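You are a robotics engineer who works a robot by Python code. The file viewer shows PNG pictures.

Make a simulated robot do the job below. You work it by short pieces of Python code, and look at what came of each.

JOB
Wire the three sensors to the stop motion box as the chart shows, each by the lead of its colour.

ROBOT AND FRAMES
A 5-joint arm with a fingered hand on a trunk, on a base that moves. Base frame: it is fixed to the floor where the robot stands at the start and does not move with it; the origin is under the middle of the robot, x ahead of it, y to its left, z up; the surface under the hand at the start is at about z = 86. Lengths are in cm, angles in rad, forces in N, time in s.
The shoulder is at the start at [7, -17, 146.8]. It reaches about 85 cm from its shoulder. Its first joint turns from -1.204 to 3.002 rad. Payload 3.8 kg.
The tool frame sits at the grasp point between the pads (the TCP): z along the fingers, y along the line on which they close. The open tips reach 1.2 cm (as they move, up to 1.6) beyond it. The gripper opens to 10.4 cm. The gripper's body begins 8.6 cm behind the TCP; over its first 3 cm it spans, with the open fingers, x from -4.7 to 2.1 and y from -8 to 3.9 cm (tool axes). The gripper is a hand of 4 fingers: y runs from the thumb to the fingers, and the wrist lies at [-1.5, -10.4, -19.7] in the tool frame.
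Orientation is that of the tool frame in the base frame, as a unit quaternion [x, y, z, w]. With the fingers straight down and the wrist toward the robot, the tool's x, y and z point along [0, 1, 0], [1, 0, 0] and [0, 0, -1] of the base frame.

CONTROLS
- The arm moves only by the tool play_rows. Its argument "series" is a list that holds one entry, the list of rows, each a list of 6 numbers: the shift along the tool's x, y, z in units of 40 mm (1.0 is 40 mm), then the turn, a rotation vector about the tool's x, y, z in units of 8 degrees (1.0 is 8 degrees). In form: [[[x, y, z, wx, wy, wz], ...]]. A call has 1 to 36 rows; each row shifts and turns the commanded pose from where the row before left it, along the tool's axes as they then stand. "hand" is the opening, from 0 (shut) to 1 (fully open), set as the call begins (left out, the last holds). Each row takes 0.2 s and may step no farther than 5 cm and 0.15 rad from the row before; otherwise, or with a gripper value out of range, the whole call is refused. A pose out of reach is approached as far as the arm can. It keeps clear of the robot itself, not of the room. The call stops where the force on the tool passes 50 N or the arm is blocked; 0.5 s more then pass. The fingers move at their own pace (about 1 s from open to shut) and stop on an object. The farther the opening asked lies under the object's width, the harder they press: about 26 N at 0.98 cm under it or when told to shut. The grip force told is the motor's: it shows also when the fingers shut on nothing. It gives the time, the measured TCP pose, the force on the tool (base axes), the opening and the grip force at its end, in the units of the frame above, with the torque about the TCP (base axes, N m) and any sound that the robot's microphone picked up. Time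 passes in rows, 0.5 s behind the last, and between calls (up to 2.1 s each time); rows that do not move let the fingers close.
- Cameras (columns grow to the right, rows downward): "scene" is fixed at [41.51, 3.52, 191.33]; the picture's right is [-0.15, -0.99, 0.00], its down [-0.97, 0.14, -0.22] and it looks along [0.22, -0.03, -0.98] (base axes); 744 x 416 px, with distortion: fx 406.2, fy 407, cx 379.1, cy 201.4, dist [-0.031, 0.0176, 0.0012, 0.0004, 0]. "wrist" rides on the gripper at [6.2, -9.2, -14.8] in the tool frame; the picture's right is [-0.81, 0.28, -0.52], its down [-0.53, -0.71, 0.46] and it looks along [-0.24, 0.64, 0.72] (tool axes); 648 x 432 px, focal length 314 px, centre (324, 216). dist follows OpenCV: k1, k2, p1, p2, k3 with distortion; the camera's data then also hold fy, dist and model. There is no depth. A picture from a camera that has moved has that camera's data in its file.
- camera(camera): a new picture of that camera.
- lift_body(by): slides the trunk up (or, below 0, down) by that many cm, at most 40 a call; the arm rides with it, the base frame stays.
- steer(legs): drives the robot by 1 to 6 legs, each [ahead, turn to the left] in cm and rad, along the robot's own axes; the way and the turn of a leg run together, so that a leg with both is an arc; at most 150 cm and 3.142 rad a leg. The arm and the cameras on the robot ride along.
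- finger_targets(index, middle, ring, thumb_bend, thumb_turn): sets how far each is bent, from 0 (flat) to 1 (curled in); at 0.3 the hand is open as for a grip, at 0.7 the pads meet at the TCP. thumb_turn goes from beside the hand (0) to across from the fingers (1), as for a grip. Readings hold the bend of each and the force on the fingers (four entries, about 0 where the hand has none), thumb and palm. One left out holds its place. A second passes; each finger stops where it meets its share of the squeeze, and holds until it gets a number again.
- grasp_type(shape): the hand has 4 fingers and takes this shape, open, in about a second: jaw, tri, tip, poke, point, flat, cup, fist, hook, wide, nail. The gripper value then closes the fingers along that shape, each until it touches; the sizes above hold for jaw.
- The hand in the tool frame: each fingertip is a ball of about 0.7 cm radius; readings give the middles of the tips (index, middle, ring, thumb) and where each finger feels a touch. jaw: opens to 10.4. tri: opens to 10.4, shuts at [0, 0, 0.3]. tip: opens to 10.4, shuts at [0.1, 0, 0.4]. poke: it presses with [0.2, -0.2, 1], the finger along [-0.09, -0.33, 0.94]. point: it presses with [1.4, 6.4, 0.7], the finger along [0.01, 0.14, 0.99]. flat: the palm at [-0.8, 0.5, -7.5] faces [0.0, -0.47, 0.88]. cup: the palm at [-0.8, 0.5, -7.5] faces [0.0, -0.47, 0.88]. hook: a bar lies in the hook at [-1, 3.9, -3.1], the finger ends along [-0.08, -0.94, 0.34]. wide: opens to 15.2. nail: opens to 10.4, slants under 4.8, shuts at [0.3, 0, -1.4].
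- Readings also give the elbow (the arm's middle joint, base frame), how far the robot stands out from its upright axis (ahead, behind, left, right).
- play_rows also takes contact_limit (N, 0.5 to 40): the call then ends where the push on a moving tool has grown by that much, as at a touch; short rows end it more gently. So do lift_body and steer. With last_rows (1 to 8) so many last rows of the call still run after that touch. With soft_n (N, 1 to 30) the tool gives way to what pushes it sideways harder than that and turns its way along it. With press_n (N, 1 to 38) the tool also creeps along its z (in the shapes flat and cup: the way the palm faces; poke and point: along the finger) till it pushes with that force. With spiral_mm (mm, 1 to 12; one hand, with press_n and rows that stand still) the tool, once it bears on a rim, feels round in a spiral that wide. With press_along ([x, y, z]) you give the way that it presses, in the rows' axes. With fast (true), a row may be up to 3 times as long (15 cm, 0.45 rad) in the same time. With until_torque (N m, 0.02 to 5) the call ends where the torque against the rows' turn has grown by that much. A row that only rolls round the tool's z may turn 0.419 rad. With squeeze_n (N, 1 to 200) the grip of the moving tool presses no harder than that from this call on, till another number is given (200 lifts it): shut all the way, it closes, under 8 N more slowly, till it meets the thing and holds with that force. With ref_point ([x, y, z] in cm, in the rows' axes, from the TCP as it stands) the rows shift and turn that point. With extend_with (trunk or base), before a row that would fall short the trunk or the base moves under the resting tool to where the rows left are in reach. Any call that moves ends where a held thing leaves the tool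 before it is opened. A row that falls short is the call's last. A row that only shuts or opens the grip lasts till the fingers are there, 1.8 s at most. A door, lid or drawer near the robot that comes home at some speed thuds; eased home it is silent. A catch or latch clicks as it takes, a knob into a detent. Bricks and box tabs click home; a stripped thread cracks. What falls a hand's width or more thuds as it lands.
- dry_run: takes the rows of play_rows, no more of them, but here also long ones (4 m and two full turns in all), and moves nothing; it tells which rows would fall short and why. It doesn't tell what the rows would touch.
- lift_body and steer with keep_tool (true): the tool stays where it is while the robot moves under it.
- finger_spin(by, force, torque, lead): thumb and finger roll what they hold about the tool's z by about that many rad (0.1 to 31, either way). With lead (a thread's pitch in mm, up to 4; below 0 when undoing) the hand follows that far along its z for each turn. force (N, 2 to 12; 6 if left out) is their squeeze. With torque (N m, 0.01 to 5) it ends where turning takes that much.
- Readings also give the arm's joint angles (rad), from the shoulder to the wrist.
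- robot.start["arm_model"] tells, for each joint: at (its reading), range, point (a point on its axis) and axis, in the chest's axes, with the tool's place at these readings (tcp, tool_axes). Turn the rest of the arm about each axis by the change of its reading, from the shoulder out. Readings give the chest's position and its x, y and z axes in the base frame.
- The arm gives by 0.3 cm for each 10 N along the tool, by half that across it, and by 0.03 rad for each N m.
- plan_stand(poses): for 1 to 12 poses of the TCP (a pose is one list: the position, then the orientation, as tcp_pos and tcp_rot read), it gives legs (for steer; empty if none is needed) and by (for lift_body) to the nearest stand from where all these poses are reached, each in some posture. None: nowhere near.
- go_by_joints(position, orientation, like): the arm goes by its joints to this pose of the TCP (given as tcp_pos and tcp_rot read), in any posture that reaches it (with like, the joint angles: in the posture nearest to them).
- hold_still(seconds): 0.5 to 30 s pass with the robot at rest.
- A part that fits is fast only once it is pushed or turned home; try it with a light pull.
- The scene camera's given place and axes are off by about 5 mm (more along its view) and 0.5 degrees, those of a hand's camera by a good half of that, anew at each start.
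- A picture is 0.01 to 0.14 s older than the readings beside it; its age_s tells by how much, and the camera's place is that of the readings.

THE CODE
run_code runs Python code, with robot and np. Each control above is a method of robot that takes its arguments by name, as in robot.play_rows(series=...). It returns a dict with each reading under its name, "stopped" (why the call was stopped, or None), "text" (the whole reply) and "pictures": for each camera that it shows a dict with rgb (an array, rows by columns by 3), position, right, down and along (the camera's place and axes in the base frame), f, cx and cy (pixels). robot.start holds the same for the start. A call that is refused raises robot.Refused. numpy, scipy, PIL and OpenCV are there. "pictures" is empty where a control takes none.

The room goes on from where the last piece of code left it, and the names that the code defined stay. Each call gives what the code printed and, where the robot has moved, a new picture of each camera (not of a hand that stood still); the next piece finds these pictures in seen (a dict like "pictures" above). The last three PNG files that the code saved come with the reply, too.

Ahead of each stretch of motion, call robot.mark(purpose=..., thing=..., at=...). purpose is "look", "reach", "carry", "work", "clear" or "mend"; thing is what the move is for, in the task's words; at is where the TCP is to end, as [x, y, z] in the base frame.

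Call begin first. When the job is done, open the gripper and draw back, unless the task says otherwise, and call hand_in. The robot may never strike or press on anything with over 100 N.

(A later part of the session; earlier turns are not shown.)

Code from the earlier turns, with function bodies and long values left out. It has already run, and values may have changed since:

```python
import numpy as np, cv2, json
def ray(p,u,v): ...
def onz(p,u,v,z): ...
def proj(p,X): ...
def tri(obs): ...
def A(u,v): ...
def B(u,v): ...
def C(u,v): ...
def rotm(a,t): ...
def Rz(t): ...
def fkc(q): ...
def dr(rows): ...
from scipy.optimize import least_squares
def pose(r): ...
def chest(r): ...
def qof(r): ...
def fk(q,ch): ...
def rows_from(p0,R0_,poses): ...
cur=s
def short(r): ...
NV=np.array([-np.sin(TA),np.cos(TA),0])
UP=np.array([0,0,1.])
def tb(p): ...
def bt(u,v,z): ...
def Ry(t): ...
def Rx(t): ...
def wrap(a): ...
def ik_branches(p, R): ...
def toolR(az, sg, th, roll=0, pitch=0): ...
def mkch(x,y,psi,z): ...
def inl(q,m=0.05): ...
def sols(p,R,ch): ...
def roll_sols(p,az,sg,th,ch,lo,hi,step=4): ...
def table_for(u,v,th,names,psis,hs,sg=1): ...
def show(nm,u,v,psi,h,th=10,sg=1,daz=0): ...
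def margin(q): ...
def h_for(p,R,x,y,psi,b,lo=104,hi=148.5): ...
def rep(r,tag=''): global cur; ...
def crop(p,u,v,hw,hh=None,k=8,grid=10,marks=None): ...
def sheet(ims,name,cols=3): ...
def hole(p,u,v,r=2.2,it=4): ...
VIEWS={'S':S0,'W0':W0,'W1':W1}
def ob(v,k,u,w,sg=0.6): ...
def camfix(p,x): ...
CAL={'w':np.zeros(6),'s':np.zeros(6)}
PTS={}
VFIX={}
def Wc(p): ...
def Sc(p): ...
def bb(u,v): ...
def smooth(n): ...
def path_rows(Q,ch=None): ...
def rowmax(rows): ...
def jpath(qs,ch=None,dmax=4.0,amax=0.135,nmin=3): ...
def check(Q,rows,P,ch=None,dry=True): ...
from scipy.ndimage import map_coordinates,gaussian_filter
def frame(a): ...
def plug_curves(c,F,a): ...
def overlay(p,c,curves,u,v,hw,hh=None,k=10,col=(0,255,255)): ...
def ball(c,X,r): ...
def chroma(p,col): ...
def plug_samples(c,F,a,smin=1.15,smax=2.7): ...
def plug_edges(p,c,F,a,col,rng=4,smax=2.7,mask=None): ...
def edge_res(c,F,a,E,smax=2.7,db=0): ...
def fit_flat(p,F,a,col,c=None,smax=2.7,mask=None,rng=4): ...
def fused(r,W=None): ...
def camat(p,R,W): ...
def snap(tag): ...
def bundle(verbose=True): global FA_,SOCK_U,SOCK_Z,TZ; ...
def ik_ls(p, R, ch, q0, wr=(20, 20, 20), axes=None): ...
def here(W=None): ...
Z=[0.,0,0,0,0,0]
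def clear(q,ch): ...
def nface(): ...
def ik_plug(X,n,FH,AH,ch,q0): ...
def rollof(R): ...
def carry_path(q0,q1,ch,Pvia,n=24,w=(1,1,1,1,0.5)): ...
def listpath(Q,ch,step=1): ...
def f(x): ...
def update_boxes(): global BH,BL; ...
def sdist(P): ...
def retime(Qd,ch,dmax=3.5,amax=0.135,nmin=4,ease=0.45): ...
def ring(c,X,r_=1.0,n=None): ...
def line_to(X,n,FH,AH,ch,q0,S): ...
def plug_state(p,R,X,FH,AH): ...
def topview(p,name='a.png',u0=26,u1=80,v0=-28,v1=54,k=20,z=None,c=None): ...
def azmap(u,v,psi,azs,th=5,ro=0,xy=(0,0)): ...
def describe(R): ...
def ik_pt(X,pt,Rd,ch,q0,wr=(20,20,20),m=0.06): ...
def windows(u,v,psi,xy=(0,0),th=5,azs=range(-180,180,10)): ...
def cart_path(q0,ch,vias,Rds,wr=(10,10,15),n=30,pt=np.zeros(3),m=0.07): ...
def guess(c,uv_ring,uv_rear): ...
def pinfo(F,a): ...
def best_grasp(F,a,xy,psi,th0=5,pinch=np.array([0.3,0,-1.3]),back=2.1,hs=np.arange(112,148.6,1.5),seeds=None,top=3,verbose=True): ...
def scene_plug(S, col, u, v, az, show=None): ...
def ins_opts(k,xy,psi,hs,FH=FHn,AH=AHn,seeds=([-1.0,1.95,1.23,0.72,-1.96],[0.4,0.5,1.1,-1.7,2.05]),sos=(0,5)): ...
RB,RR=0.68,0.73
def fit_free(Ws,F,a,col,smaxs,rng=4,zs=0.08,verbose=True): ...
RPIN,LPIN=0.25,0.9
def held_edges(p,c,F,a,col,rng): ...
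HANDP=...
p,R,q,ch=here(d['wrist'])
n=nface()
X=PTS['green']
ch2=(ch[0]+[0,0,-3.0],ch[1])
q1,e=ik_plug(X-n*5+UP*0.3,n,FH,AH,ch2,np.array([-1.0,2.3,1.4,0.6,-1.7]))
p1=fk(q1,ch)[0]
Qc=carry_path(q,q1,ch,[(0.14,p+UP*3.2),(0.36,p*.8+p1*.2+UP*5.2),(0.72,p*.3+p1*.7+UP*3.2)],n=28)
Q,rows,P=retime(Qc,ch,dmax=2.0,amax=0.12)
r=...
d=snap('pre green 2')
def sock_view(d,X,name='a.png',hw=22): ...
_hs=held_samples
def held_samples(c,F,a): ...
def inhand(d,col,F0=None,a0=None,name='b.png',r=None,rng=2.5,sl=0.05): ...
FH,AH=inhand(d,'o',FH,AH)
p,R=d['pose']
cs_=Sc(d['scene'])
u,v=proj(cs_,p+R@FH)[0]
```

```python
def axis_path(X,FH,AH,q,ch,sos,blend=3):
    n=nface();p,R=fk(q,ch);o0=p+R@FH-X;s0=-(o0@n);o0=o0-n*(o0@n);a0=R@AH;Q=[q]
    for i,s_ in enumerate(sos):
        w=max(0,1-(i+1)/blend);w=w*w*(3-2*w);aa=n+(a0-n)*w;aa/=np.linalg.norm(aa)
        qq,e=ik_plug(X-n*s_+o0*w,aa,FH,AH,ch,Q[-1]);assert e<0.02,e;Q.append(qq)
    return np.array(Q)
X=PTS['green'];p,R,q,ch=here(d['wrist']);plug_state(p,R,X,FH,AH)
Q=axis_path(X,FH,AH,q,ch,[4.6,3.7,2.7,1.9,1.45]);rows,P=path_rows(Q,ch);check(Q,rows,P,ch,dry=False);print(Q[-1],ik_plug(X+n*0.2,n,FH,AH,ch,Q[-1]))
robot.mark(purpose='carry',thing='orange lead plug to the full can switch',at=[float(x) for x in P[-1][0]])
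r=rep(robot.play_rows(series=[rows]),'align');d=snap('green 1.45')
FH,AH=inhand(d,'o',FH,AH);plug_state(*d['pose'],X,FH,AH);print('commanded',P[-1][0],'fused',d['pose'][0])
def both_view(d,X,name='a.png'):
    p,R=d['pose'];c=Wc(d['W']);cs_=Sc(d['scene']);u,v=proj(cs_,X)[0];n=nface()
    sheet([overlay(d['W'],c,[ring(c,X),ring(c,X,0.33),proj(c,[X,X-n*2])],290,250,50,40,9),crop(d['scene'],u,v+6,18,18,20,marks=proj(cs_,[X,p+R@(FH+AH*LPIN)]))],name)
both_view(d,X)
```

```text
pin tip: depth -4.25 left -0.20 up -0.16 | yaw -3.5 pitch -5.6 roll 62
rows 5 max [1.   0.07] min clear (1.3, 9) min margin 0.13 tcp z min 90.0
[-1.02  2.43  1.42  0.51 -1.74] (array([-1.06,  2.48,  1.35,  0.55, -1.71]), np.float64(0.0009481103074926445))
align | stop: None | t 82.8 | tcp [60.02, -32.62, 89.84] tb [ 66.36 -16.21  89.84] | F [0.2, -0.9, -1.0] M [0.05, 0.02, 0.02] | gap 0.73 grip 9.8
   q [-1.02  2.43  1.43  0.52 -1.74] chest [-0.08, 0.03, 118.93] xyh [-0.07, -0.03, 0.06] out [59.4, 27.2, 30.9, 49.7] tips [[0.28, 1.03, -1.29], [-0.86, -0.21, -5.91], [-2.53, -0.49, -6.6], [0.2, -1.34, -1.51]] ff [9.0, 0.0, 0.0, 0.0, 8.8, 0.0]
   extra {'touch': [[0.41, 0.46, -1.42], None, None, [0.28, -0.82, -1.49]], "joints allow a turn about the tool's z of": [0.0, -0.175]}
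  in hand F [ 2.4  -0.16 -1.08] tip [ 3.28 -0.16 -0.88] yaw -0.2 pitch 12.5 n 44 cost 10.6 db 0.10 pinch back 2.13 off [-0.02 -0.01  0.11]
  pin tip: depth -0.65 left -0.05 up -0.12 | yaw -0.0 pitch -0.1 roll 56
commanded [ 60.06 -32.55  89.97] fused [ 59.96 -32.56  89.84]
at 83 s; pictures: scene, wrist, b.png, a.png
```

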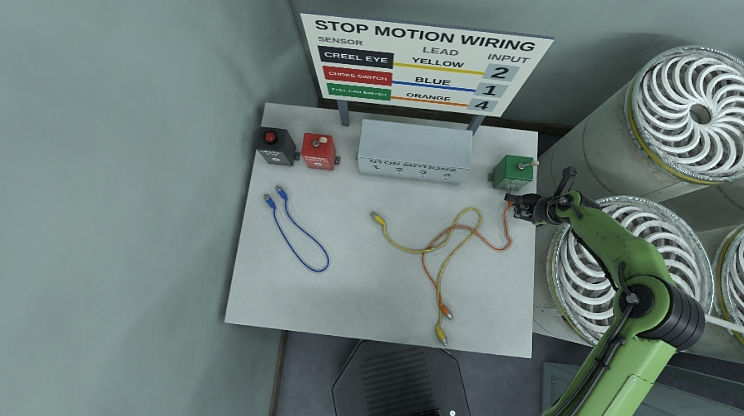

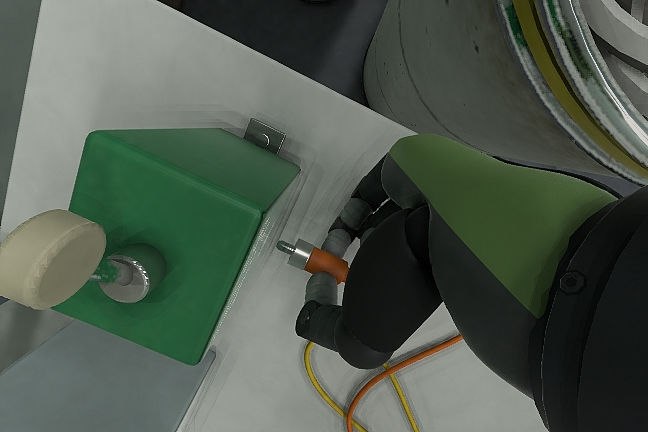

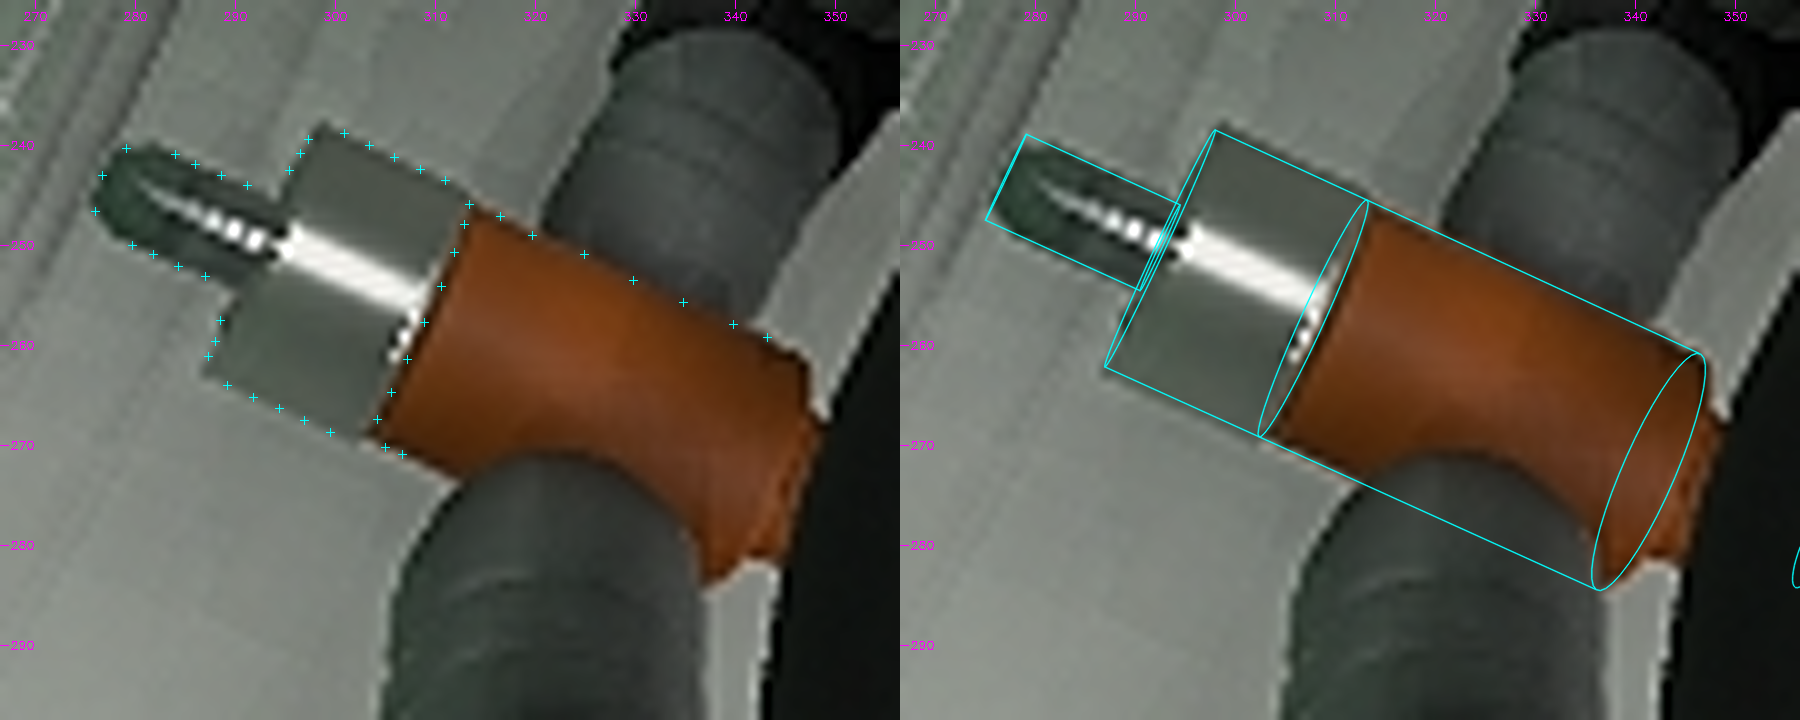

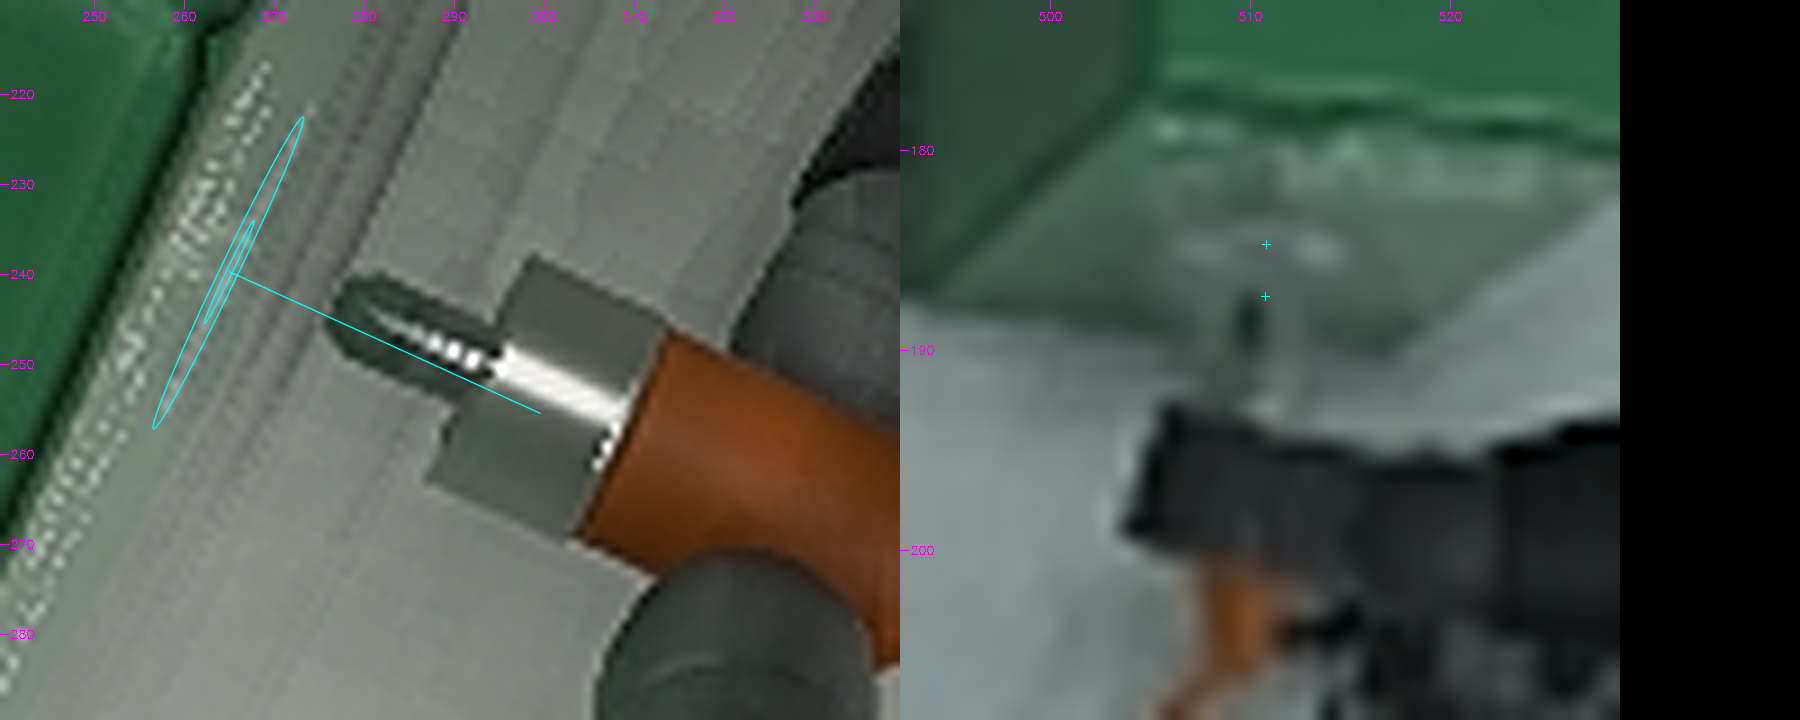

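```python
def clear_all(q,ch):
    p,R,P,_=fkc(q);pts=np.r_[[P[2],(P[1]+P[2])/2,P[2]*.67+P[3]*.33,P[2]*.33+P[3]*.67,P[3],P[4]],HANDP[:,:3]@R.T+p];rad=np.r_[[6.5,6.5,5.5,5,4.5,4.2],HANDP[:,3]]
    return sdist(pts@ch[1].T+ch[0])-rad
p,R,q,ch=here(d['wrist']);ch=(ch[0]+0.3*(P[-1][0]-p),ch[1])
Q=axis_path(X,FH,AH,q,ch,list(np.arange(1.3,-0.26,-0.14)),blend=2);rows,P=path_rows(Q,ch);print(clear_all(Q[-1],ch))
robot.mark(purpose='work',thing='press the orange plug into the full can switch',at=[float(x) for x in P[-2][0]])
r=rep(robot.play_rows(series=[rows],contact_limit=5.0),'push');print(r['text'][-600:]);d=snap('green push')
plug_state(*d['pose'],X,FH,AH);both_view(d,X)
```

```text
[31.38 30.48 25.67 17.31  8.7   5.49  1.18  1.3   0.88  1.13  1.87  1.58  2.58  3.95  1.24  1.24  1.86  5.27  3.5   5.57  4.54  3.2   3.73]
push | stop: stopped in row 9: the force on the tool changed by as much as was asked; the commanded pose now lies on the row's line, as far along as the tool got | t 85.1 | tcp [61.03, -32.9, 89.85] tb [ 67.41 -16.22  89.85] | F [-3.4, 0.7, -0.4] M [0.04, -0.04, -0.03] | gap 0.7 grip 9.6
   q [-1.04  2.46  1.38  0.53 -1.72] chest [-0.09, 0.04, 118.83] xyh [-0.07, -0.03, 0.06] out [60.4, 27.2, 30.9, 49.4] tips [[0.28, 1.03, -1.29], [-0.86, -0.21, -5.91], [-2.53, -0.49, -6.6], [0.29, -1.34, -1.43]] ff [8.8, 0.0, 0.0, 0.0, 8.7, 0.0]
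   extra {'touch': [[0.32, 0.53, -1.42], None, None, [0.22, -0.83, -1.52]], "joints allow a turn about the tool's z of": [0.0, -0.175], 'stopped in row 9': "the force on the tool changed by as much as was asked; the commanded pose now lies on the row's line, as far along as the tool got"}
uch: [[0.32, 0.53, -1.42], -, -, [0.22, -0.83, -1.52]]
joint angles: [-1.042, 2.457, 0.0, 1.384, 0.0, 0.529, -1.717]
elbow: [33.51, -36.33, 129.65]
joints allow a turn about the tool's z of: [0.0, -0.175]
trunk travel left (down, up): [-64.2, 29.8]
robot x, y, heading: [-0.07, -0.03, 0.06]
stands out: [60.4, 27.2, 30.9, 49.4]
chest position: [-0.09, 0.04, 118.83]
chest axes: [[0.998, 0.0636, 0.0005], [-0.0636, 0.998, 0.0], [-0.0005, -0.0001, 1.0]]
stopped in row 9: the force on the tool changed by as much as was asked; the commanded pose now lies on the row's line, as far along as the tool got
  pin tip: depth 0.38 left -0.01 up -0.14 | yaw -0.1 pitch 0.1 roll 54
at 85 s; pictures: scene, wrist, a.png
```

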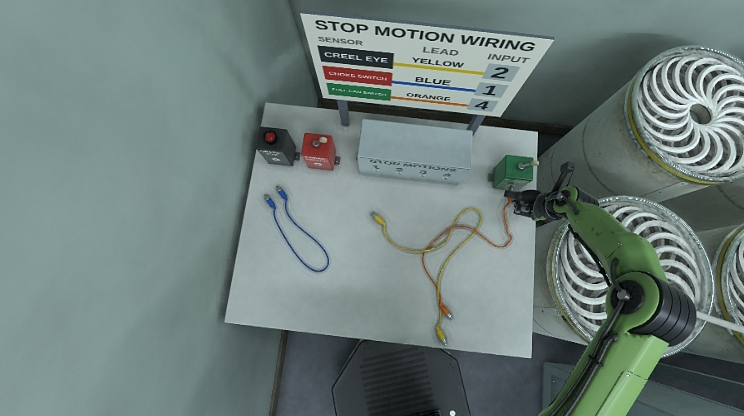

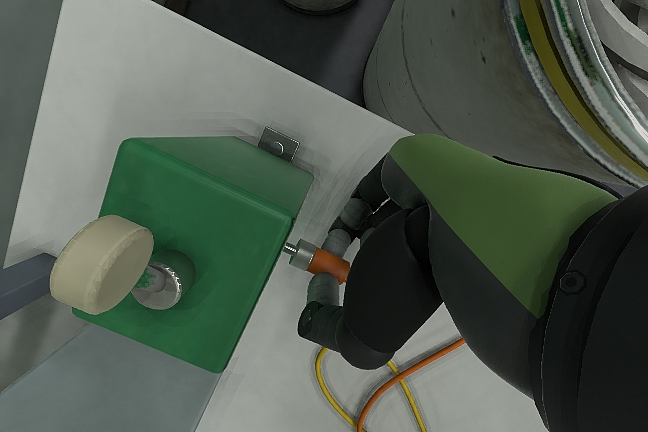

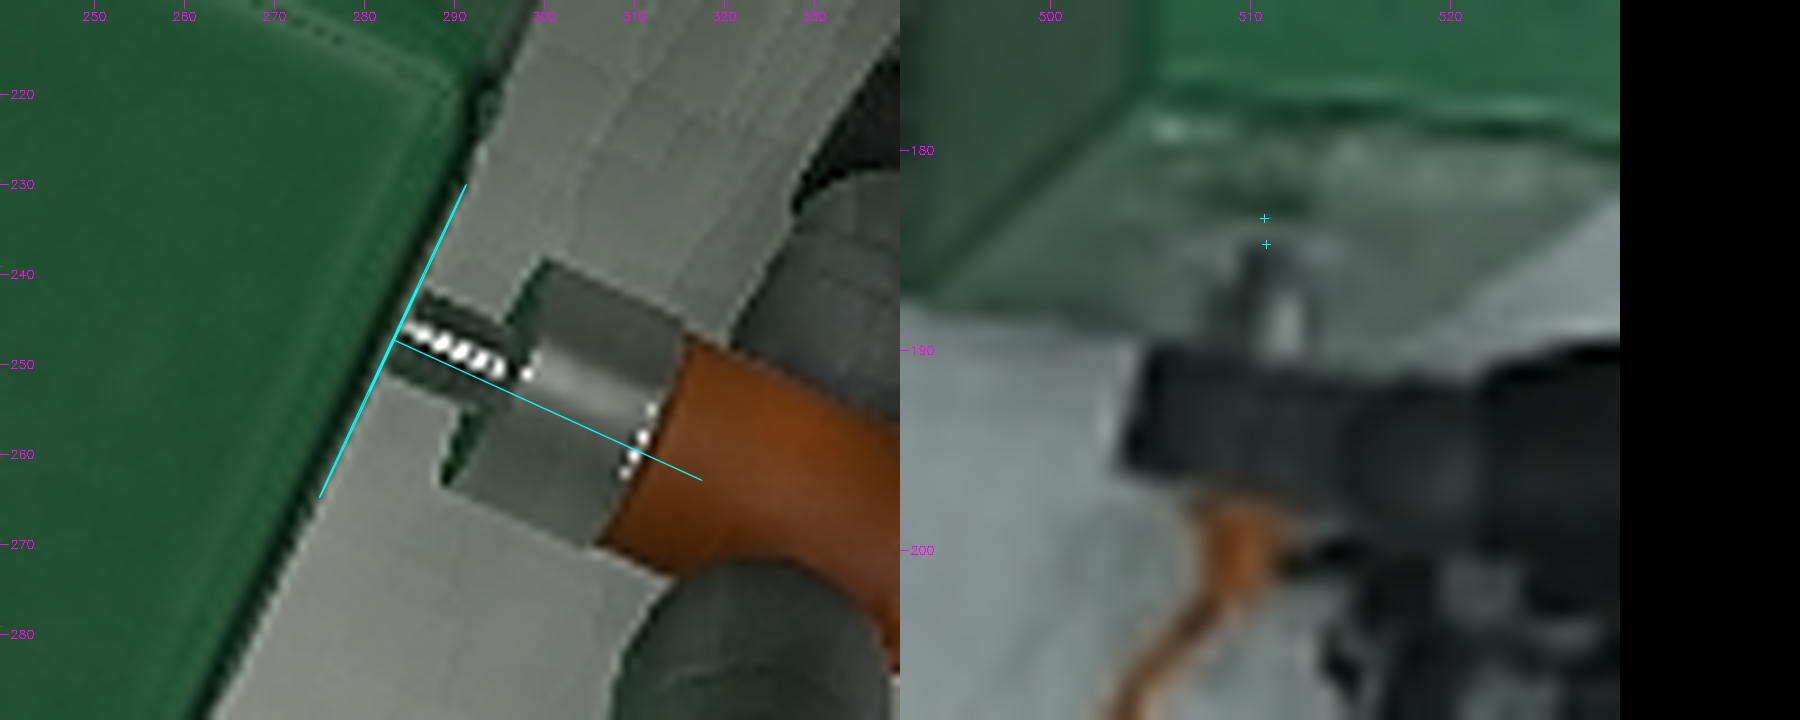

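```python
F_,A_=inhand(d,'o',FH-AH*0.1,AH,name=None)
def straight(q,ch,FH,AH,steps):
    n=nface();p,R=fk(q,ch);X0=p+R@FH;a0=R@AH;Q=[q]
    for s_ in steps:
        qq,e=ik_plug(X0+n*s_,a0,FH,AH,ch,Q[-1]);assert e<0.02,e;Q.append(qq)
    return np.array(Q)
p,R,q,ch=here(d['wrist']);Q=straight(q,ch,FH,AH,[0,0]+list(np.arange(0.1,1.01,0.1)));rows,P=path_rows(Q,ch)
r=rep(robot.play_rows(series=[rows],contact_limit=8.0,squeeze_n=15),'push');d=snap('green push2')
plug_state(*d['pose'],X,FH,AH);both_view(d,X)
```

```text
in hand F [ 2.29 -0.16 -1.14] tip [ 3.18 -0.2  -1.  ] yaw -2.5 pitch 9.1 n 42 cost 13.4 db 0.15 pinch back 2.03 off [-0.01 -0.08  0.05]
push | stop: stopped in row 11: the force on the tool changed by as much as was asked; the commanded pose now lies on the row's line, as far along as the tool got | t 87.8 | tcp [61.21, -32.83, 89.67] tb [ 67.57 -16.1   89.67] | F [-5.4, 2.2, 1.1] M [-0.05, -0.08, -0.11] | gap 0.8 grip 14.5
   q [-1.06  2.48  1.35  0.55 -1.71] chest [-0.08, 0.01, 118.93] xyh [-0.06, -0.03, 0.062] out [61.0, 27.2, 30.9, 49.3] tips [[0.37, 0.89, -1.38], [-0.86, -0.21, -5.91], [-2.53, -0.49, -6.6], [0.08, -1.33, -1.61]] ff [13.3, 0.0, 0.0, 0.1, 14.7, 0.0]
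   extra {'touch': [[0.33, 0.63, -1.47], None, None, [0.07, -0.79, -1.58]], "joints allow a turn about the tool's z of": [0.0, -0.175], 'stopped in row 11': "the force on the tool changed by as much as was asked; the commanded pose now lies on the row's line, as far along as the tool got"}
  pin tip: depth 0.75 left 0.07 up -0.21 | yaw 0.1 pitch -0.3 roll 53
at 88 s; pictures: scene, wrist, a.png
```

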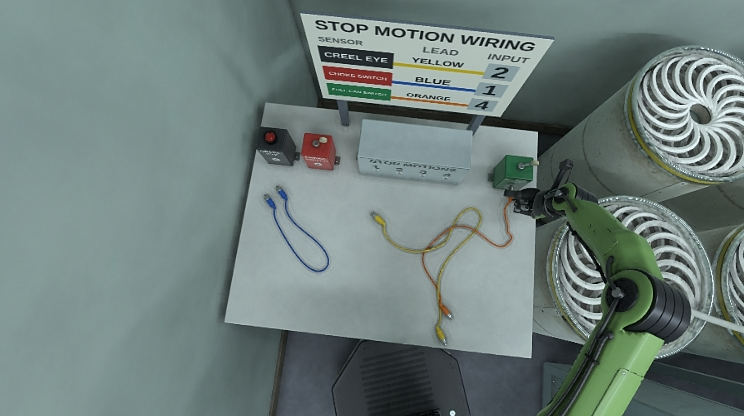

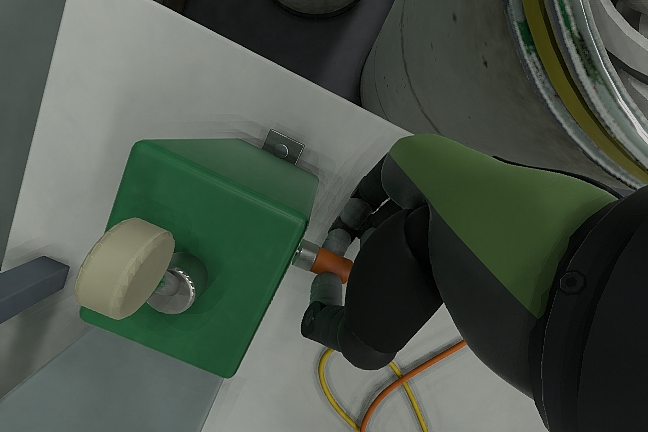

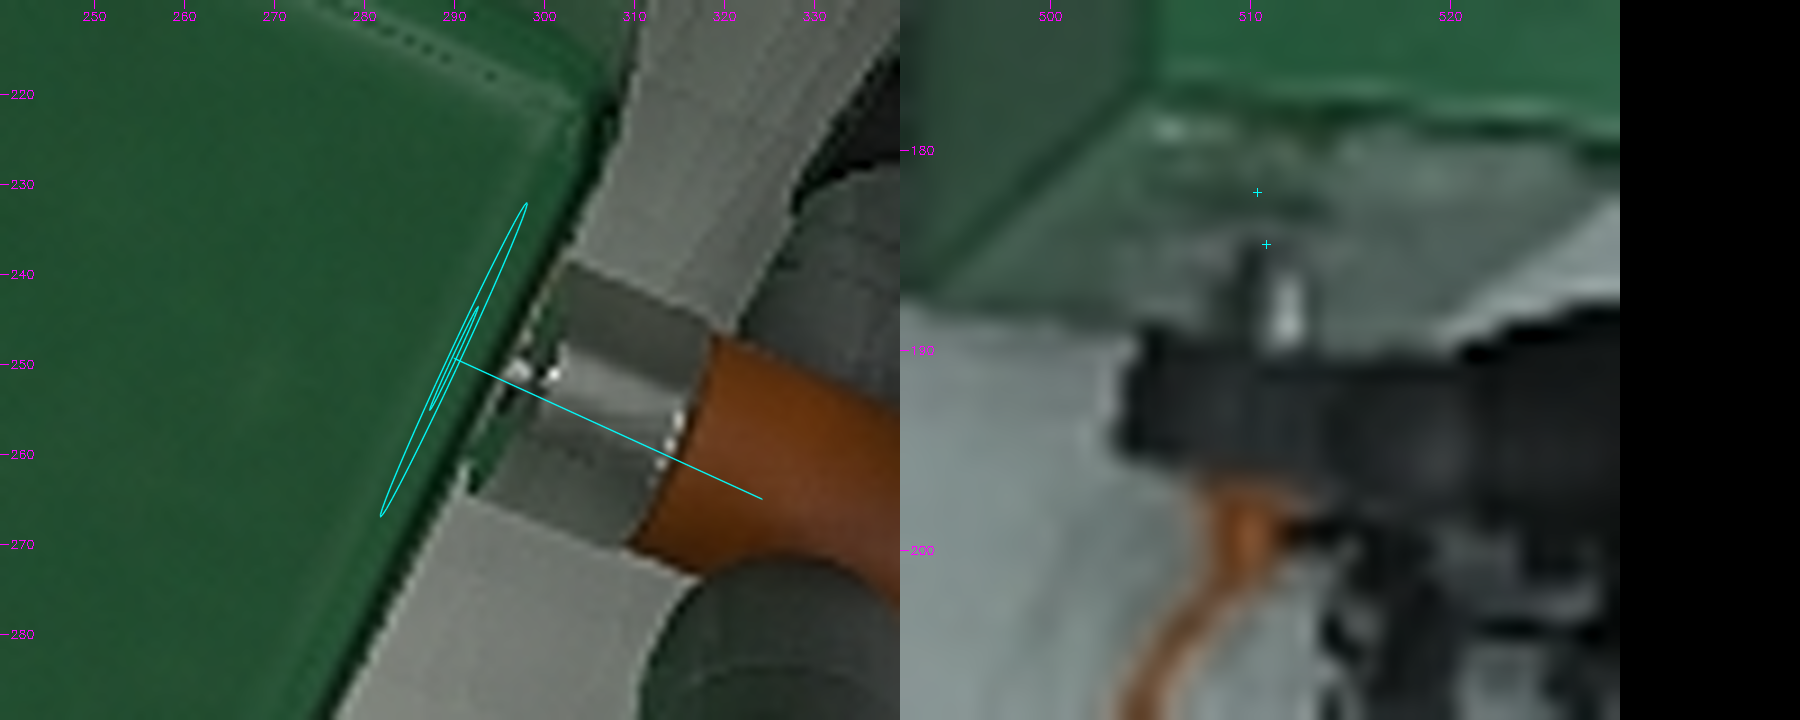

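```python
_he=held_edges
SKIP=set()
def held_edges(p,c,F,a,col,rng): return [e for e in _he(p,c,F,a,col,rng) if e[0] not in SKIP]
SKIP=set(range(19,30))|set(range(39,45))
F_,A_=inhand(d,'o',F_-A_*0.17,A_,sl=0.1);plug_state(*d['pose'],X,F_,A_);SKIP=set()
p,R=d['pose'];T=np.array(cur['touch'][0])/2+np.array(cur['touch'][3])/2;print('pinch rel socket',tb(p+R@T-X))
```

```text
in hand F [ 2.26 -0.31 -1.44] tip [ 3.14 -0.39 -1.32] yaw -5.5 pitch 7.9 n 26 cost 3.4 db 0.03 pinch back 2.04 off [-0.03 -0.04  0.21]
  pin tip: depth 0.53 left -0.11 up 0.21 | yaw -0.4 pitch 6.5 roll 53
pinch rel socket [-2.4   0.04 -0.27]
at 88 s; pictures: b.png
```

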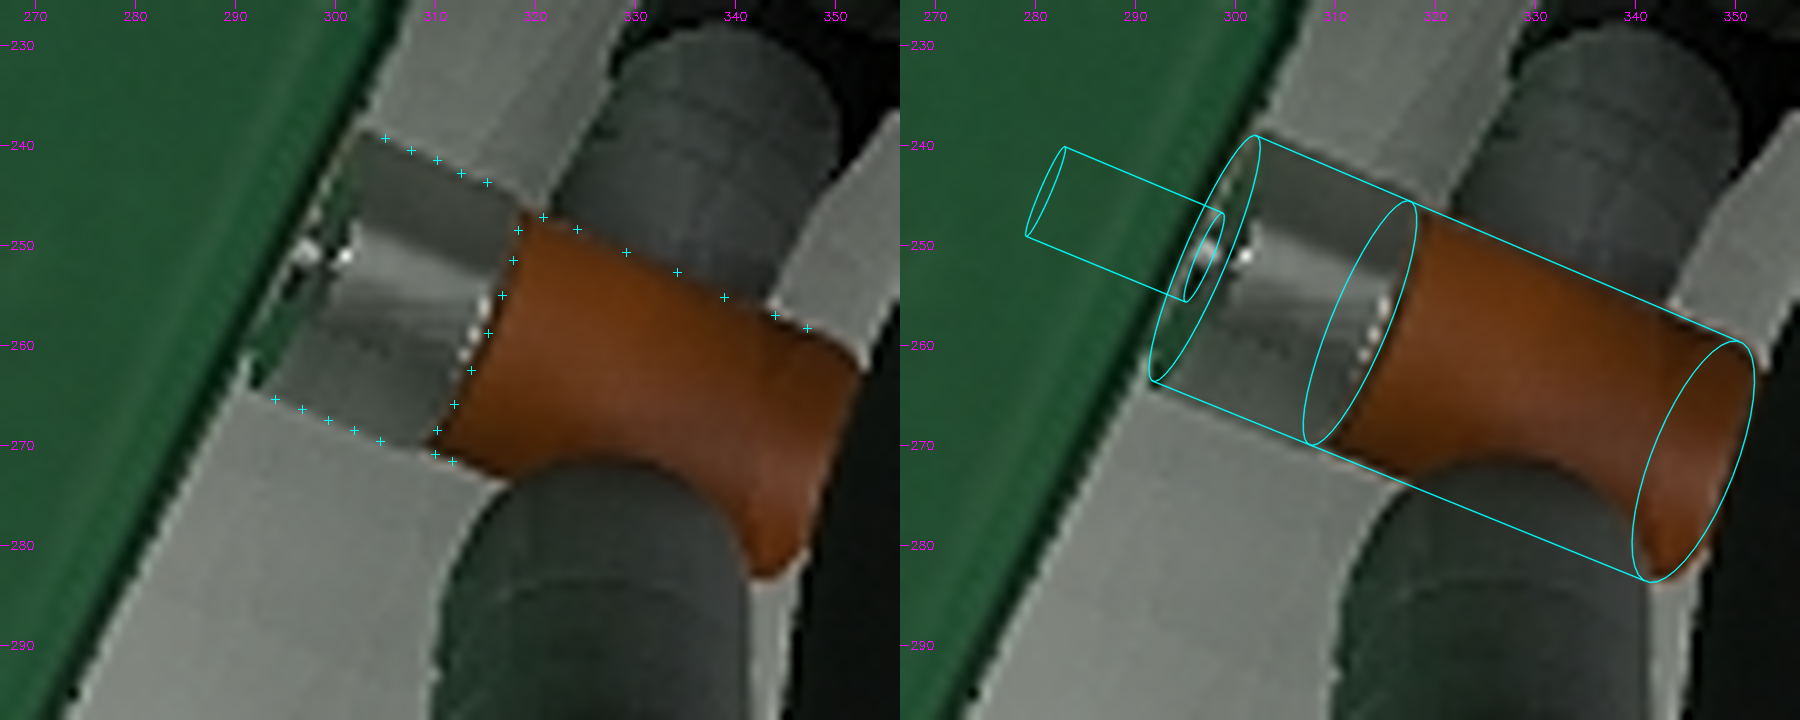

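```python
def shifted(q,ch,FH,AH,offs):
    p,R=fk(q,ch);X0=p+R@FH;a0=R@AH;Q=[q]
    for o in offs:
        qq,e=ik_plug(X0+o,a0,FH,AH,ch,Q[-1]);assert e<0.02,e;Q.append(qq)
    return np.array(Q)
p,R,q,ch=here(d['wrist']);n=nface();o=UP*0.27-NV*0.04
Q=shifted(q,ch,T,AH,[o*0.5,o,o]+[o+n*s_ for s_ in np.arange(0.1,1.11,0.1)]);rows,P=path_rows(Q,ch);print(Q[-1],margin(Q[-1]))
r=rep(robot.play_rows(series=[rows],contact_limit=9.0),'push');d=snap('green push3')
p,R=d['pose'];T=np.array(cur['touch'][0])/2+np.array(cur['touch'][3])/2;print('pinch rel socket',tb(p+R@T-X));both_view(d,X)
```

```text
[-1.08  2.5   1.3   0.58 -1.69] 0.0652972785318453
push | stop: stopped in row 11: the force on the tool changed by as much as was asked; the commanded pose now lies on the row's line, as far along as the tool got | t 90.4 | tcp [61.55, -32.73, 89.74] tb [ 67.87 -15.92  89.74] | F [-4.9, 1.2, 2.3] M [-0.02, -0.09, -0.08] | gap 0.82 grip 15.6
   q [-1.06  2.48  1.34  0.56 -1.7 ] chest [-0.07, 0.01, 118.93] xyh [-0.06, -0.03, 0.062] out [61.3, 27.2, 30.9, 49.2] tips [[0.37, 0.89, -1.38], [-0.86, -0.21, -5.91], [-2.53, -0.49, -6.6], [0.19, -1.23, -1.59]] ff [13.1, 0.0, 0.1, 0.0, 15.1, 0.1]
   extra {'touch': [[0.44, 0.59, -1.54], None, None, [0.28, -0.88, -1.62]], "joints allow a turn about the tool's z of": [0.0, -0.175], 'stopped in row 11': "the force on the tool changed by as much as was asked; the commanded pose now lies on the row's line, as far along as the tool got"}
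pinch rel socket [-2.09  0.15 -0.15]
at 90 s; pictures: scene, wrist, a.png
```

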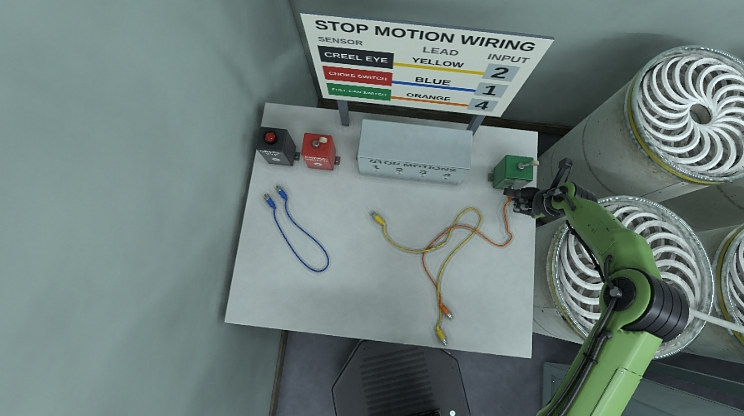

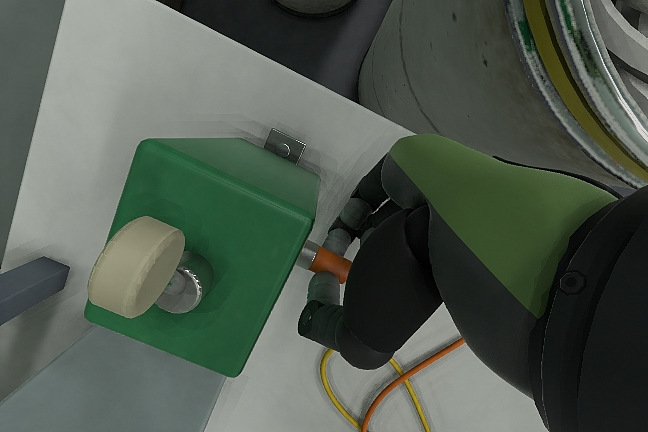

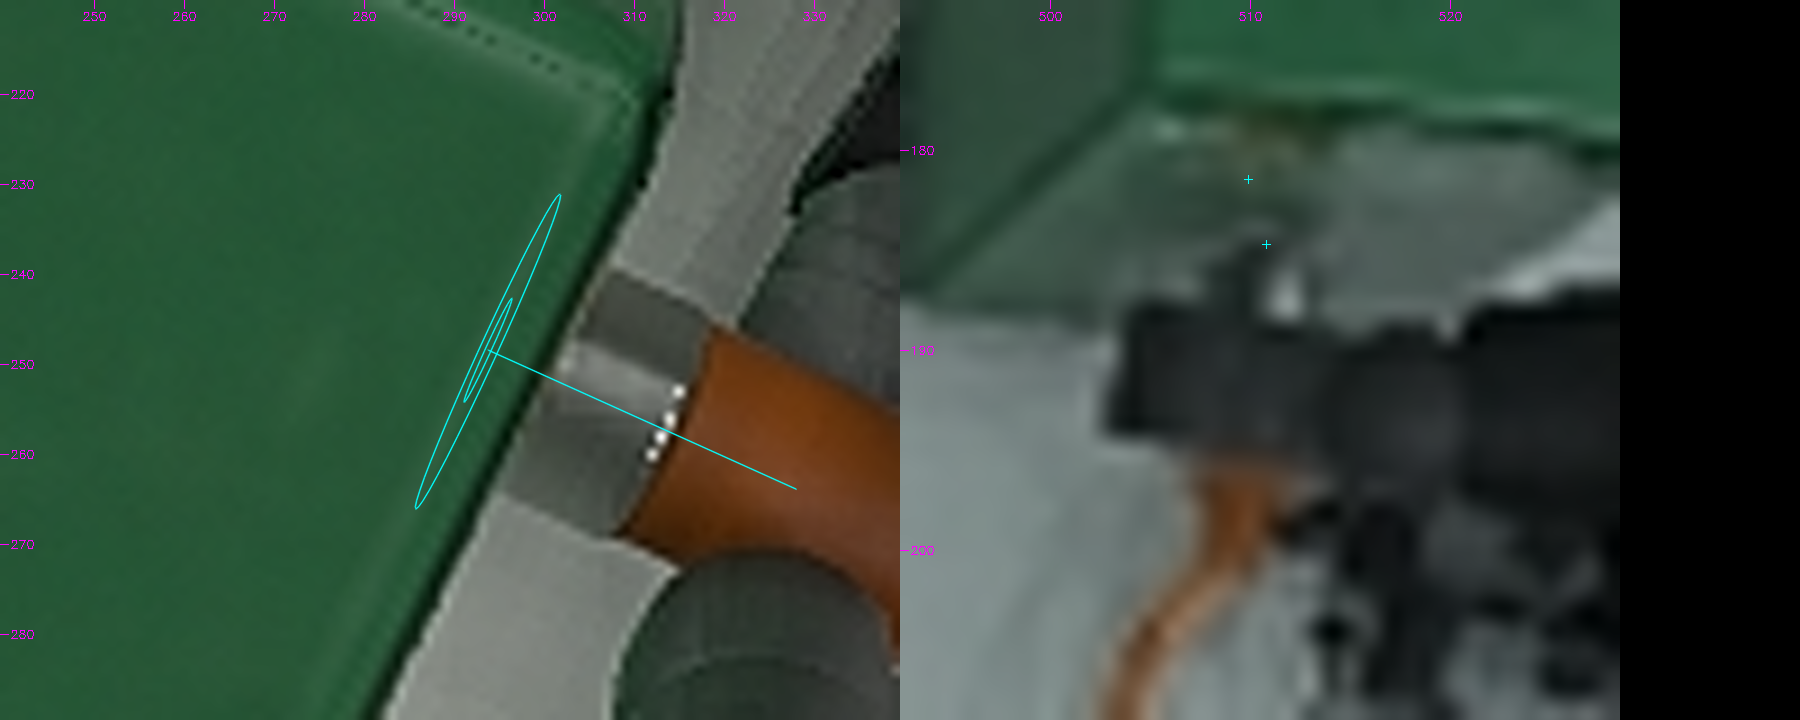

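```python
def ring_gap(d,col,X,F0,A0,name=None):
    global SKIP
    SKIP=set(range(19,30))|set(range(39,45))|{0,1,2,3}
    try: F_,A_=inhand(d,col,F0,A0,sl=0.1,name=name,rng=3.5)
    finally: SKIP=set()
    p,R=d['pose'];print('  collar to face %.2f'%-((p+R@F_-X)@nface()));plug_state(p,R,X,F_,A_);return F_,A_
F_,A_=ring_gap(d,'o',X,np.array([2.22,-0.15,-1.25]),AH)
p,R=d['pose']
r=rep(robot.play_rows(series=[[Z]*10],press_n=13.0,press_along=[float(x) for x in R.T@n]),'press');d=snap('green press')
p,R=d['pose'];T=np.array(cur['touch'][0])/2+np.array(cur['touch'][3])/2;print('pinch rel socket',tb(p+R@T-X));both_view(d,X)
F_,A_=ring_gap(d,'o',X,F_-A_*0.1,A_,'b.png')
```

```text
in hand F [ 2.3  -0.22 -1.44] tip [ 3.19 -0.27 -1.32] yaw -2.9 pitch 7.9 n 22 cost 3.7 db 0.02 pinch back 1.98 off [-0.03 -0.03  0.18]
  collar to face 0.16
  pin tip: depth 0.73 left -0.06 up 0.12 | yaw -2.1 pitch 4.0 roll 53
press | stop: None | t 91.3 | tcp [61.62, -33.06, 89.7] tb [ 68.02 -16.22  89.7 ] | F [-9.2, 3.0, 0.9] M [-0.05, -0.12, -0.12] | gap 0.82 grip 14.9
   q [-1.07  2.49  1.33  0.58 -1.69] chest [-0.18, -0.01, 118.89] xyh [-0.08, -0.03, 0.06] out [61.6, 27.2, 30.9, 49.1] tips [[0.37, 0.89, -1.38], [-0.86, -0.21, -5.91], [-2.53, -0.49, -6.6], [0.19, -1.23, -1.59]] ff [13.3, 0.1, 0.0, 0.0, 14.8, 0.0]
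   extra {'mean force': [-7.57, 1.72, 1.52], 'touch': [[0.43, 0.6, -1.47], None, None, [0.15, -0.79, -1.64]], 'out of reach, approached as far as the arm can': "row 3 (row 3: the arm can't take that pose from this posture; short by 0.0 cm and 0.0 rad)", "joints allow a turn about the tool's z of": [0.0, -0.175]}
pinch rel socket [-2.04  0.03 -0.22]
  in hand F [ 2.23 -0.23 -1.43] tip [ 3.12 -0.29 -1.32] yaw -3.8 pitch 7.5 n 22 cost 3.5 db 0.07 pinch back 1.94 off [-0.02 -0.03  0.17]
  collar to face 0.11
  pin tip: depth 0.78 left -0.16 up 0.09 | yaw -1.9 pitch 4.6 roll 53
at 91 s; pictures: scene, wrist, a.png, b.png
```

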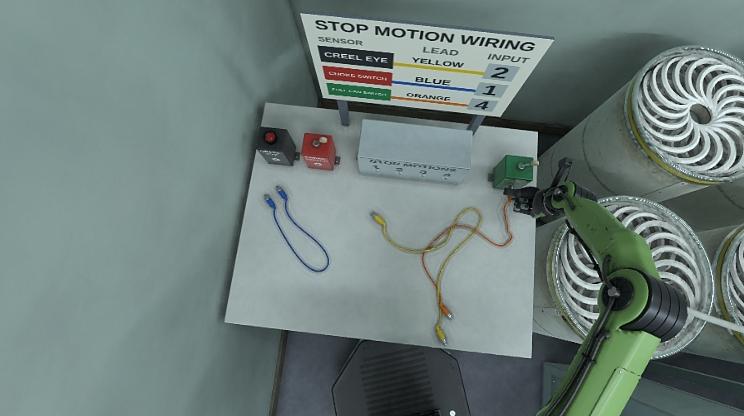

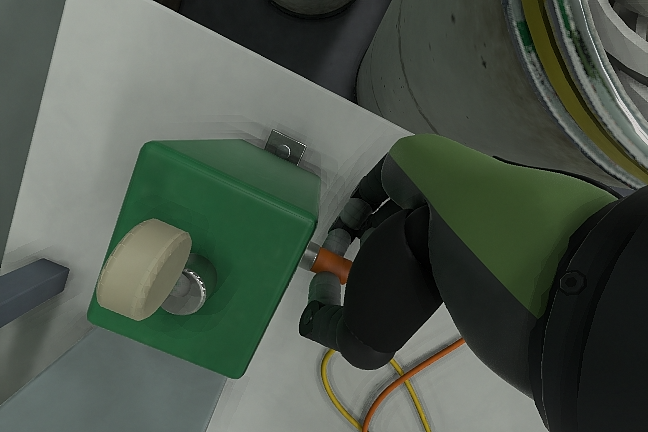

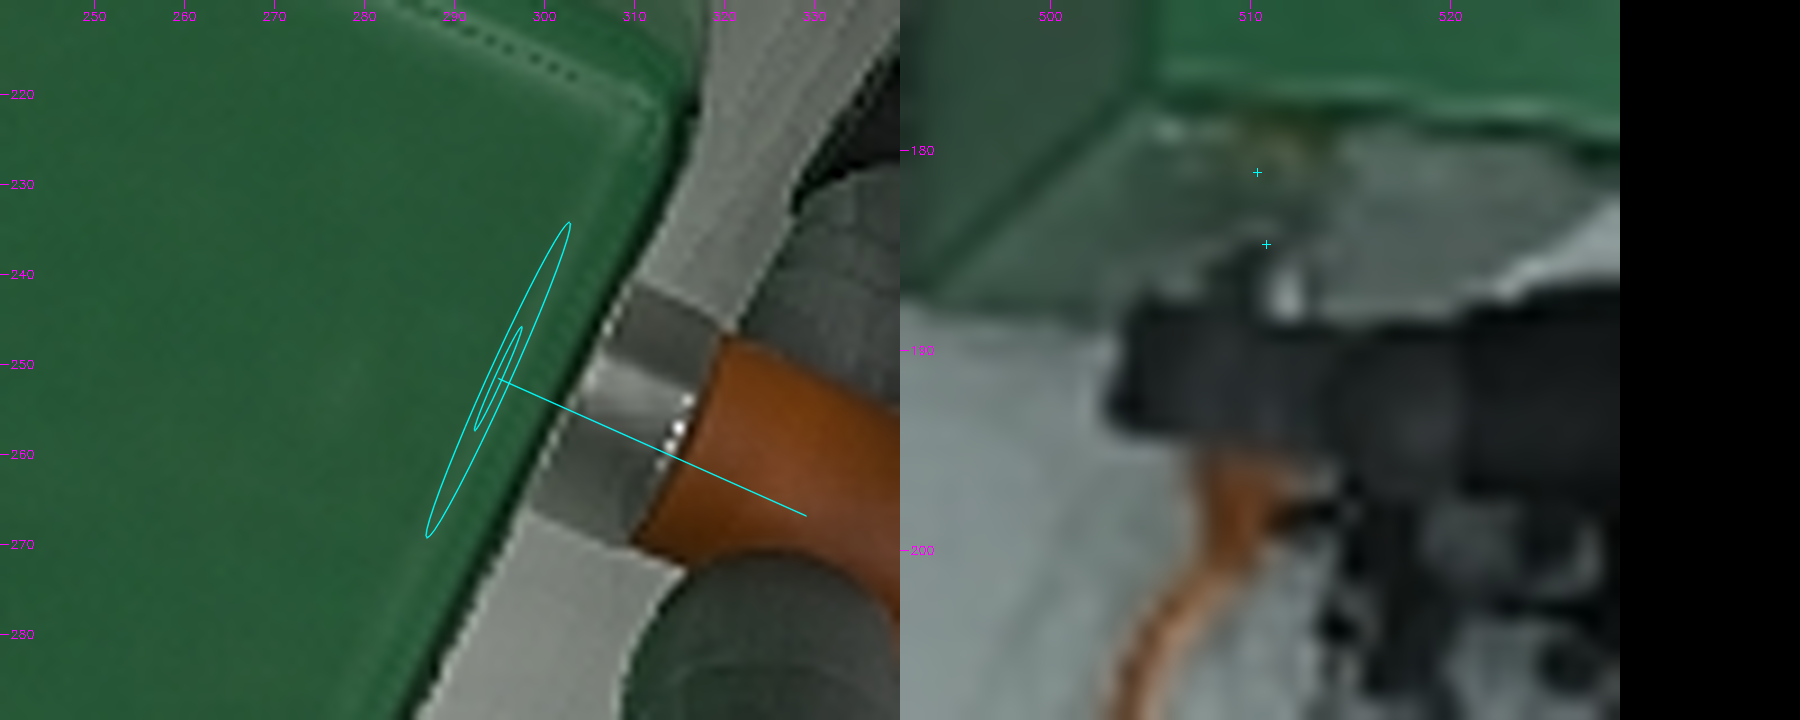

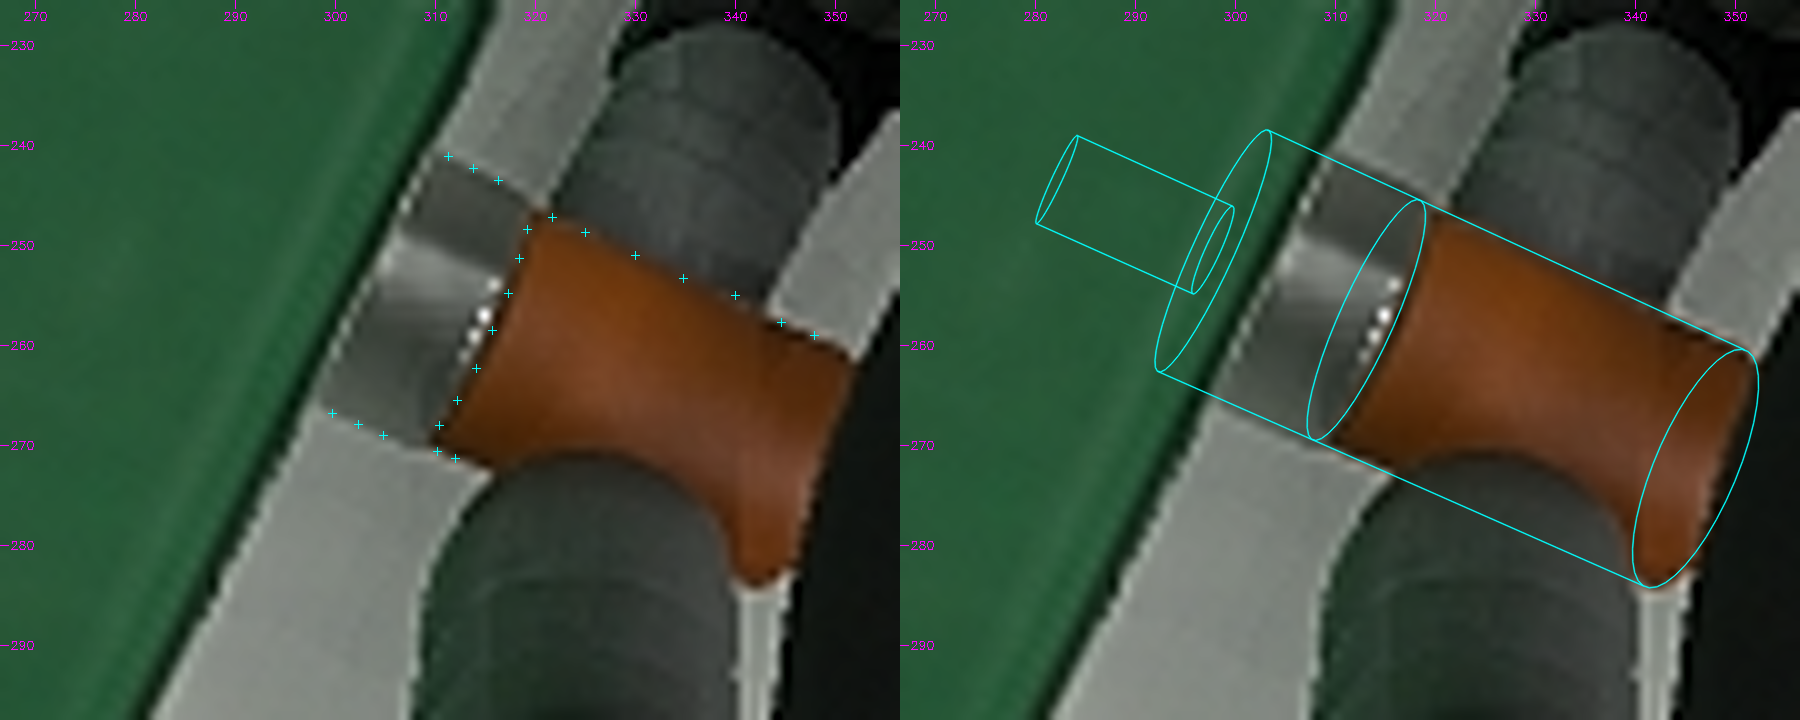

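```python
p,R,q,ch=here(d['wrist']);o=UP*0.1
Q=shifted(q,ch,T,AH,[o*0.5+n*0.1,o+n*0.2,o+n*0.3,o+n*0.4]);rows,P=path_rows(Q,ch)
r=rep(robot.play_rows(series=[rows+[Z,Z]]),'press');d=snap('green press2')
p,R=d['pose'];T=np.array(cur['touch'][0])/2+np.array(cur['touch'][3])/2;print('pinch rel socket',tb(p+R@T-X));both_view(d,X)
F_,A_=ring_gap(d,'o',X,F_-A_*0.1,A_)
```

```text
press | stop: None | t 92.5 | tcp [61.78, -32.82, 89.79] tb [ 68.11 -15.95  89.79] | F [-12.8, 2.9, 0.9] M [-0.05, -0.14, -0.16] | gap 0.8 grip 15.0
   q [-1.08  2.5   1.31  0.59 -1.68] chest [-0.27, 0.13, 118.94] xyh [-0.07, -0.03, 0.06] out [61.9, 27.2, 30.9, 49.0] tips [[0.37, 0.89, -1.38], [-0.86, -0.21, -5.91], [-2.53, -0.49, -6.6], [0.1, -1.3, -1.59]] ff [13.4, 0.0, 0.0, 0.1, 14.5, 0.1]
   extra {'mean force': [-13.4, 1.86, 1.61], 'touch': [[0.39, 0.58, -1.57], None, None, [0.19, -0.74, -1.58]], "joints allow a turn about the tool's z of": [0.0, -0.175], 'heard': 'snap'}
pinch rel socket [-1.84  0.13 -0.16]
  in hand F [ 2.17 -0.22 -1.49] tip [ 3.06 -0.28 -1.36] yaw -3.6 pitch 8.1 n 18 cost 3.4 db 0.01 pinch back 1.89 off [-0.03 -0.04  0.22]
  collar to face -0.02
  pin tip: depth 0.91 left -0.08 up 0.17 | yaw -1.8 pitch 4.0 roll 53
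at 93 s; pictures: scene, wrist, a.png
```

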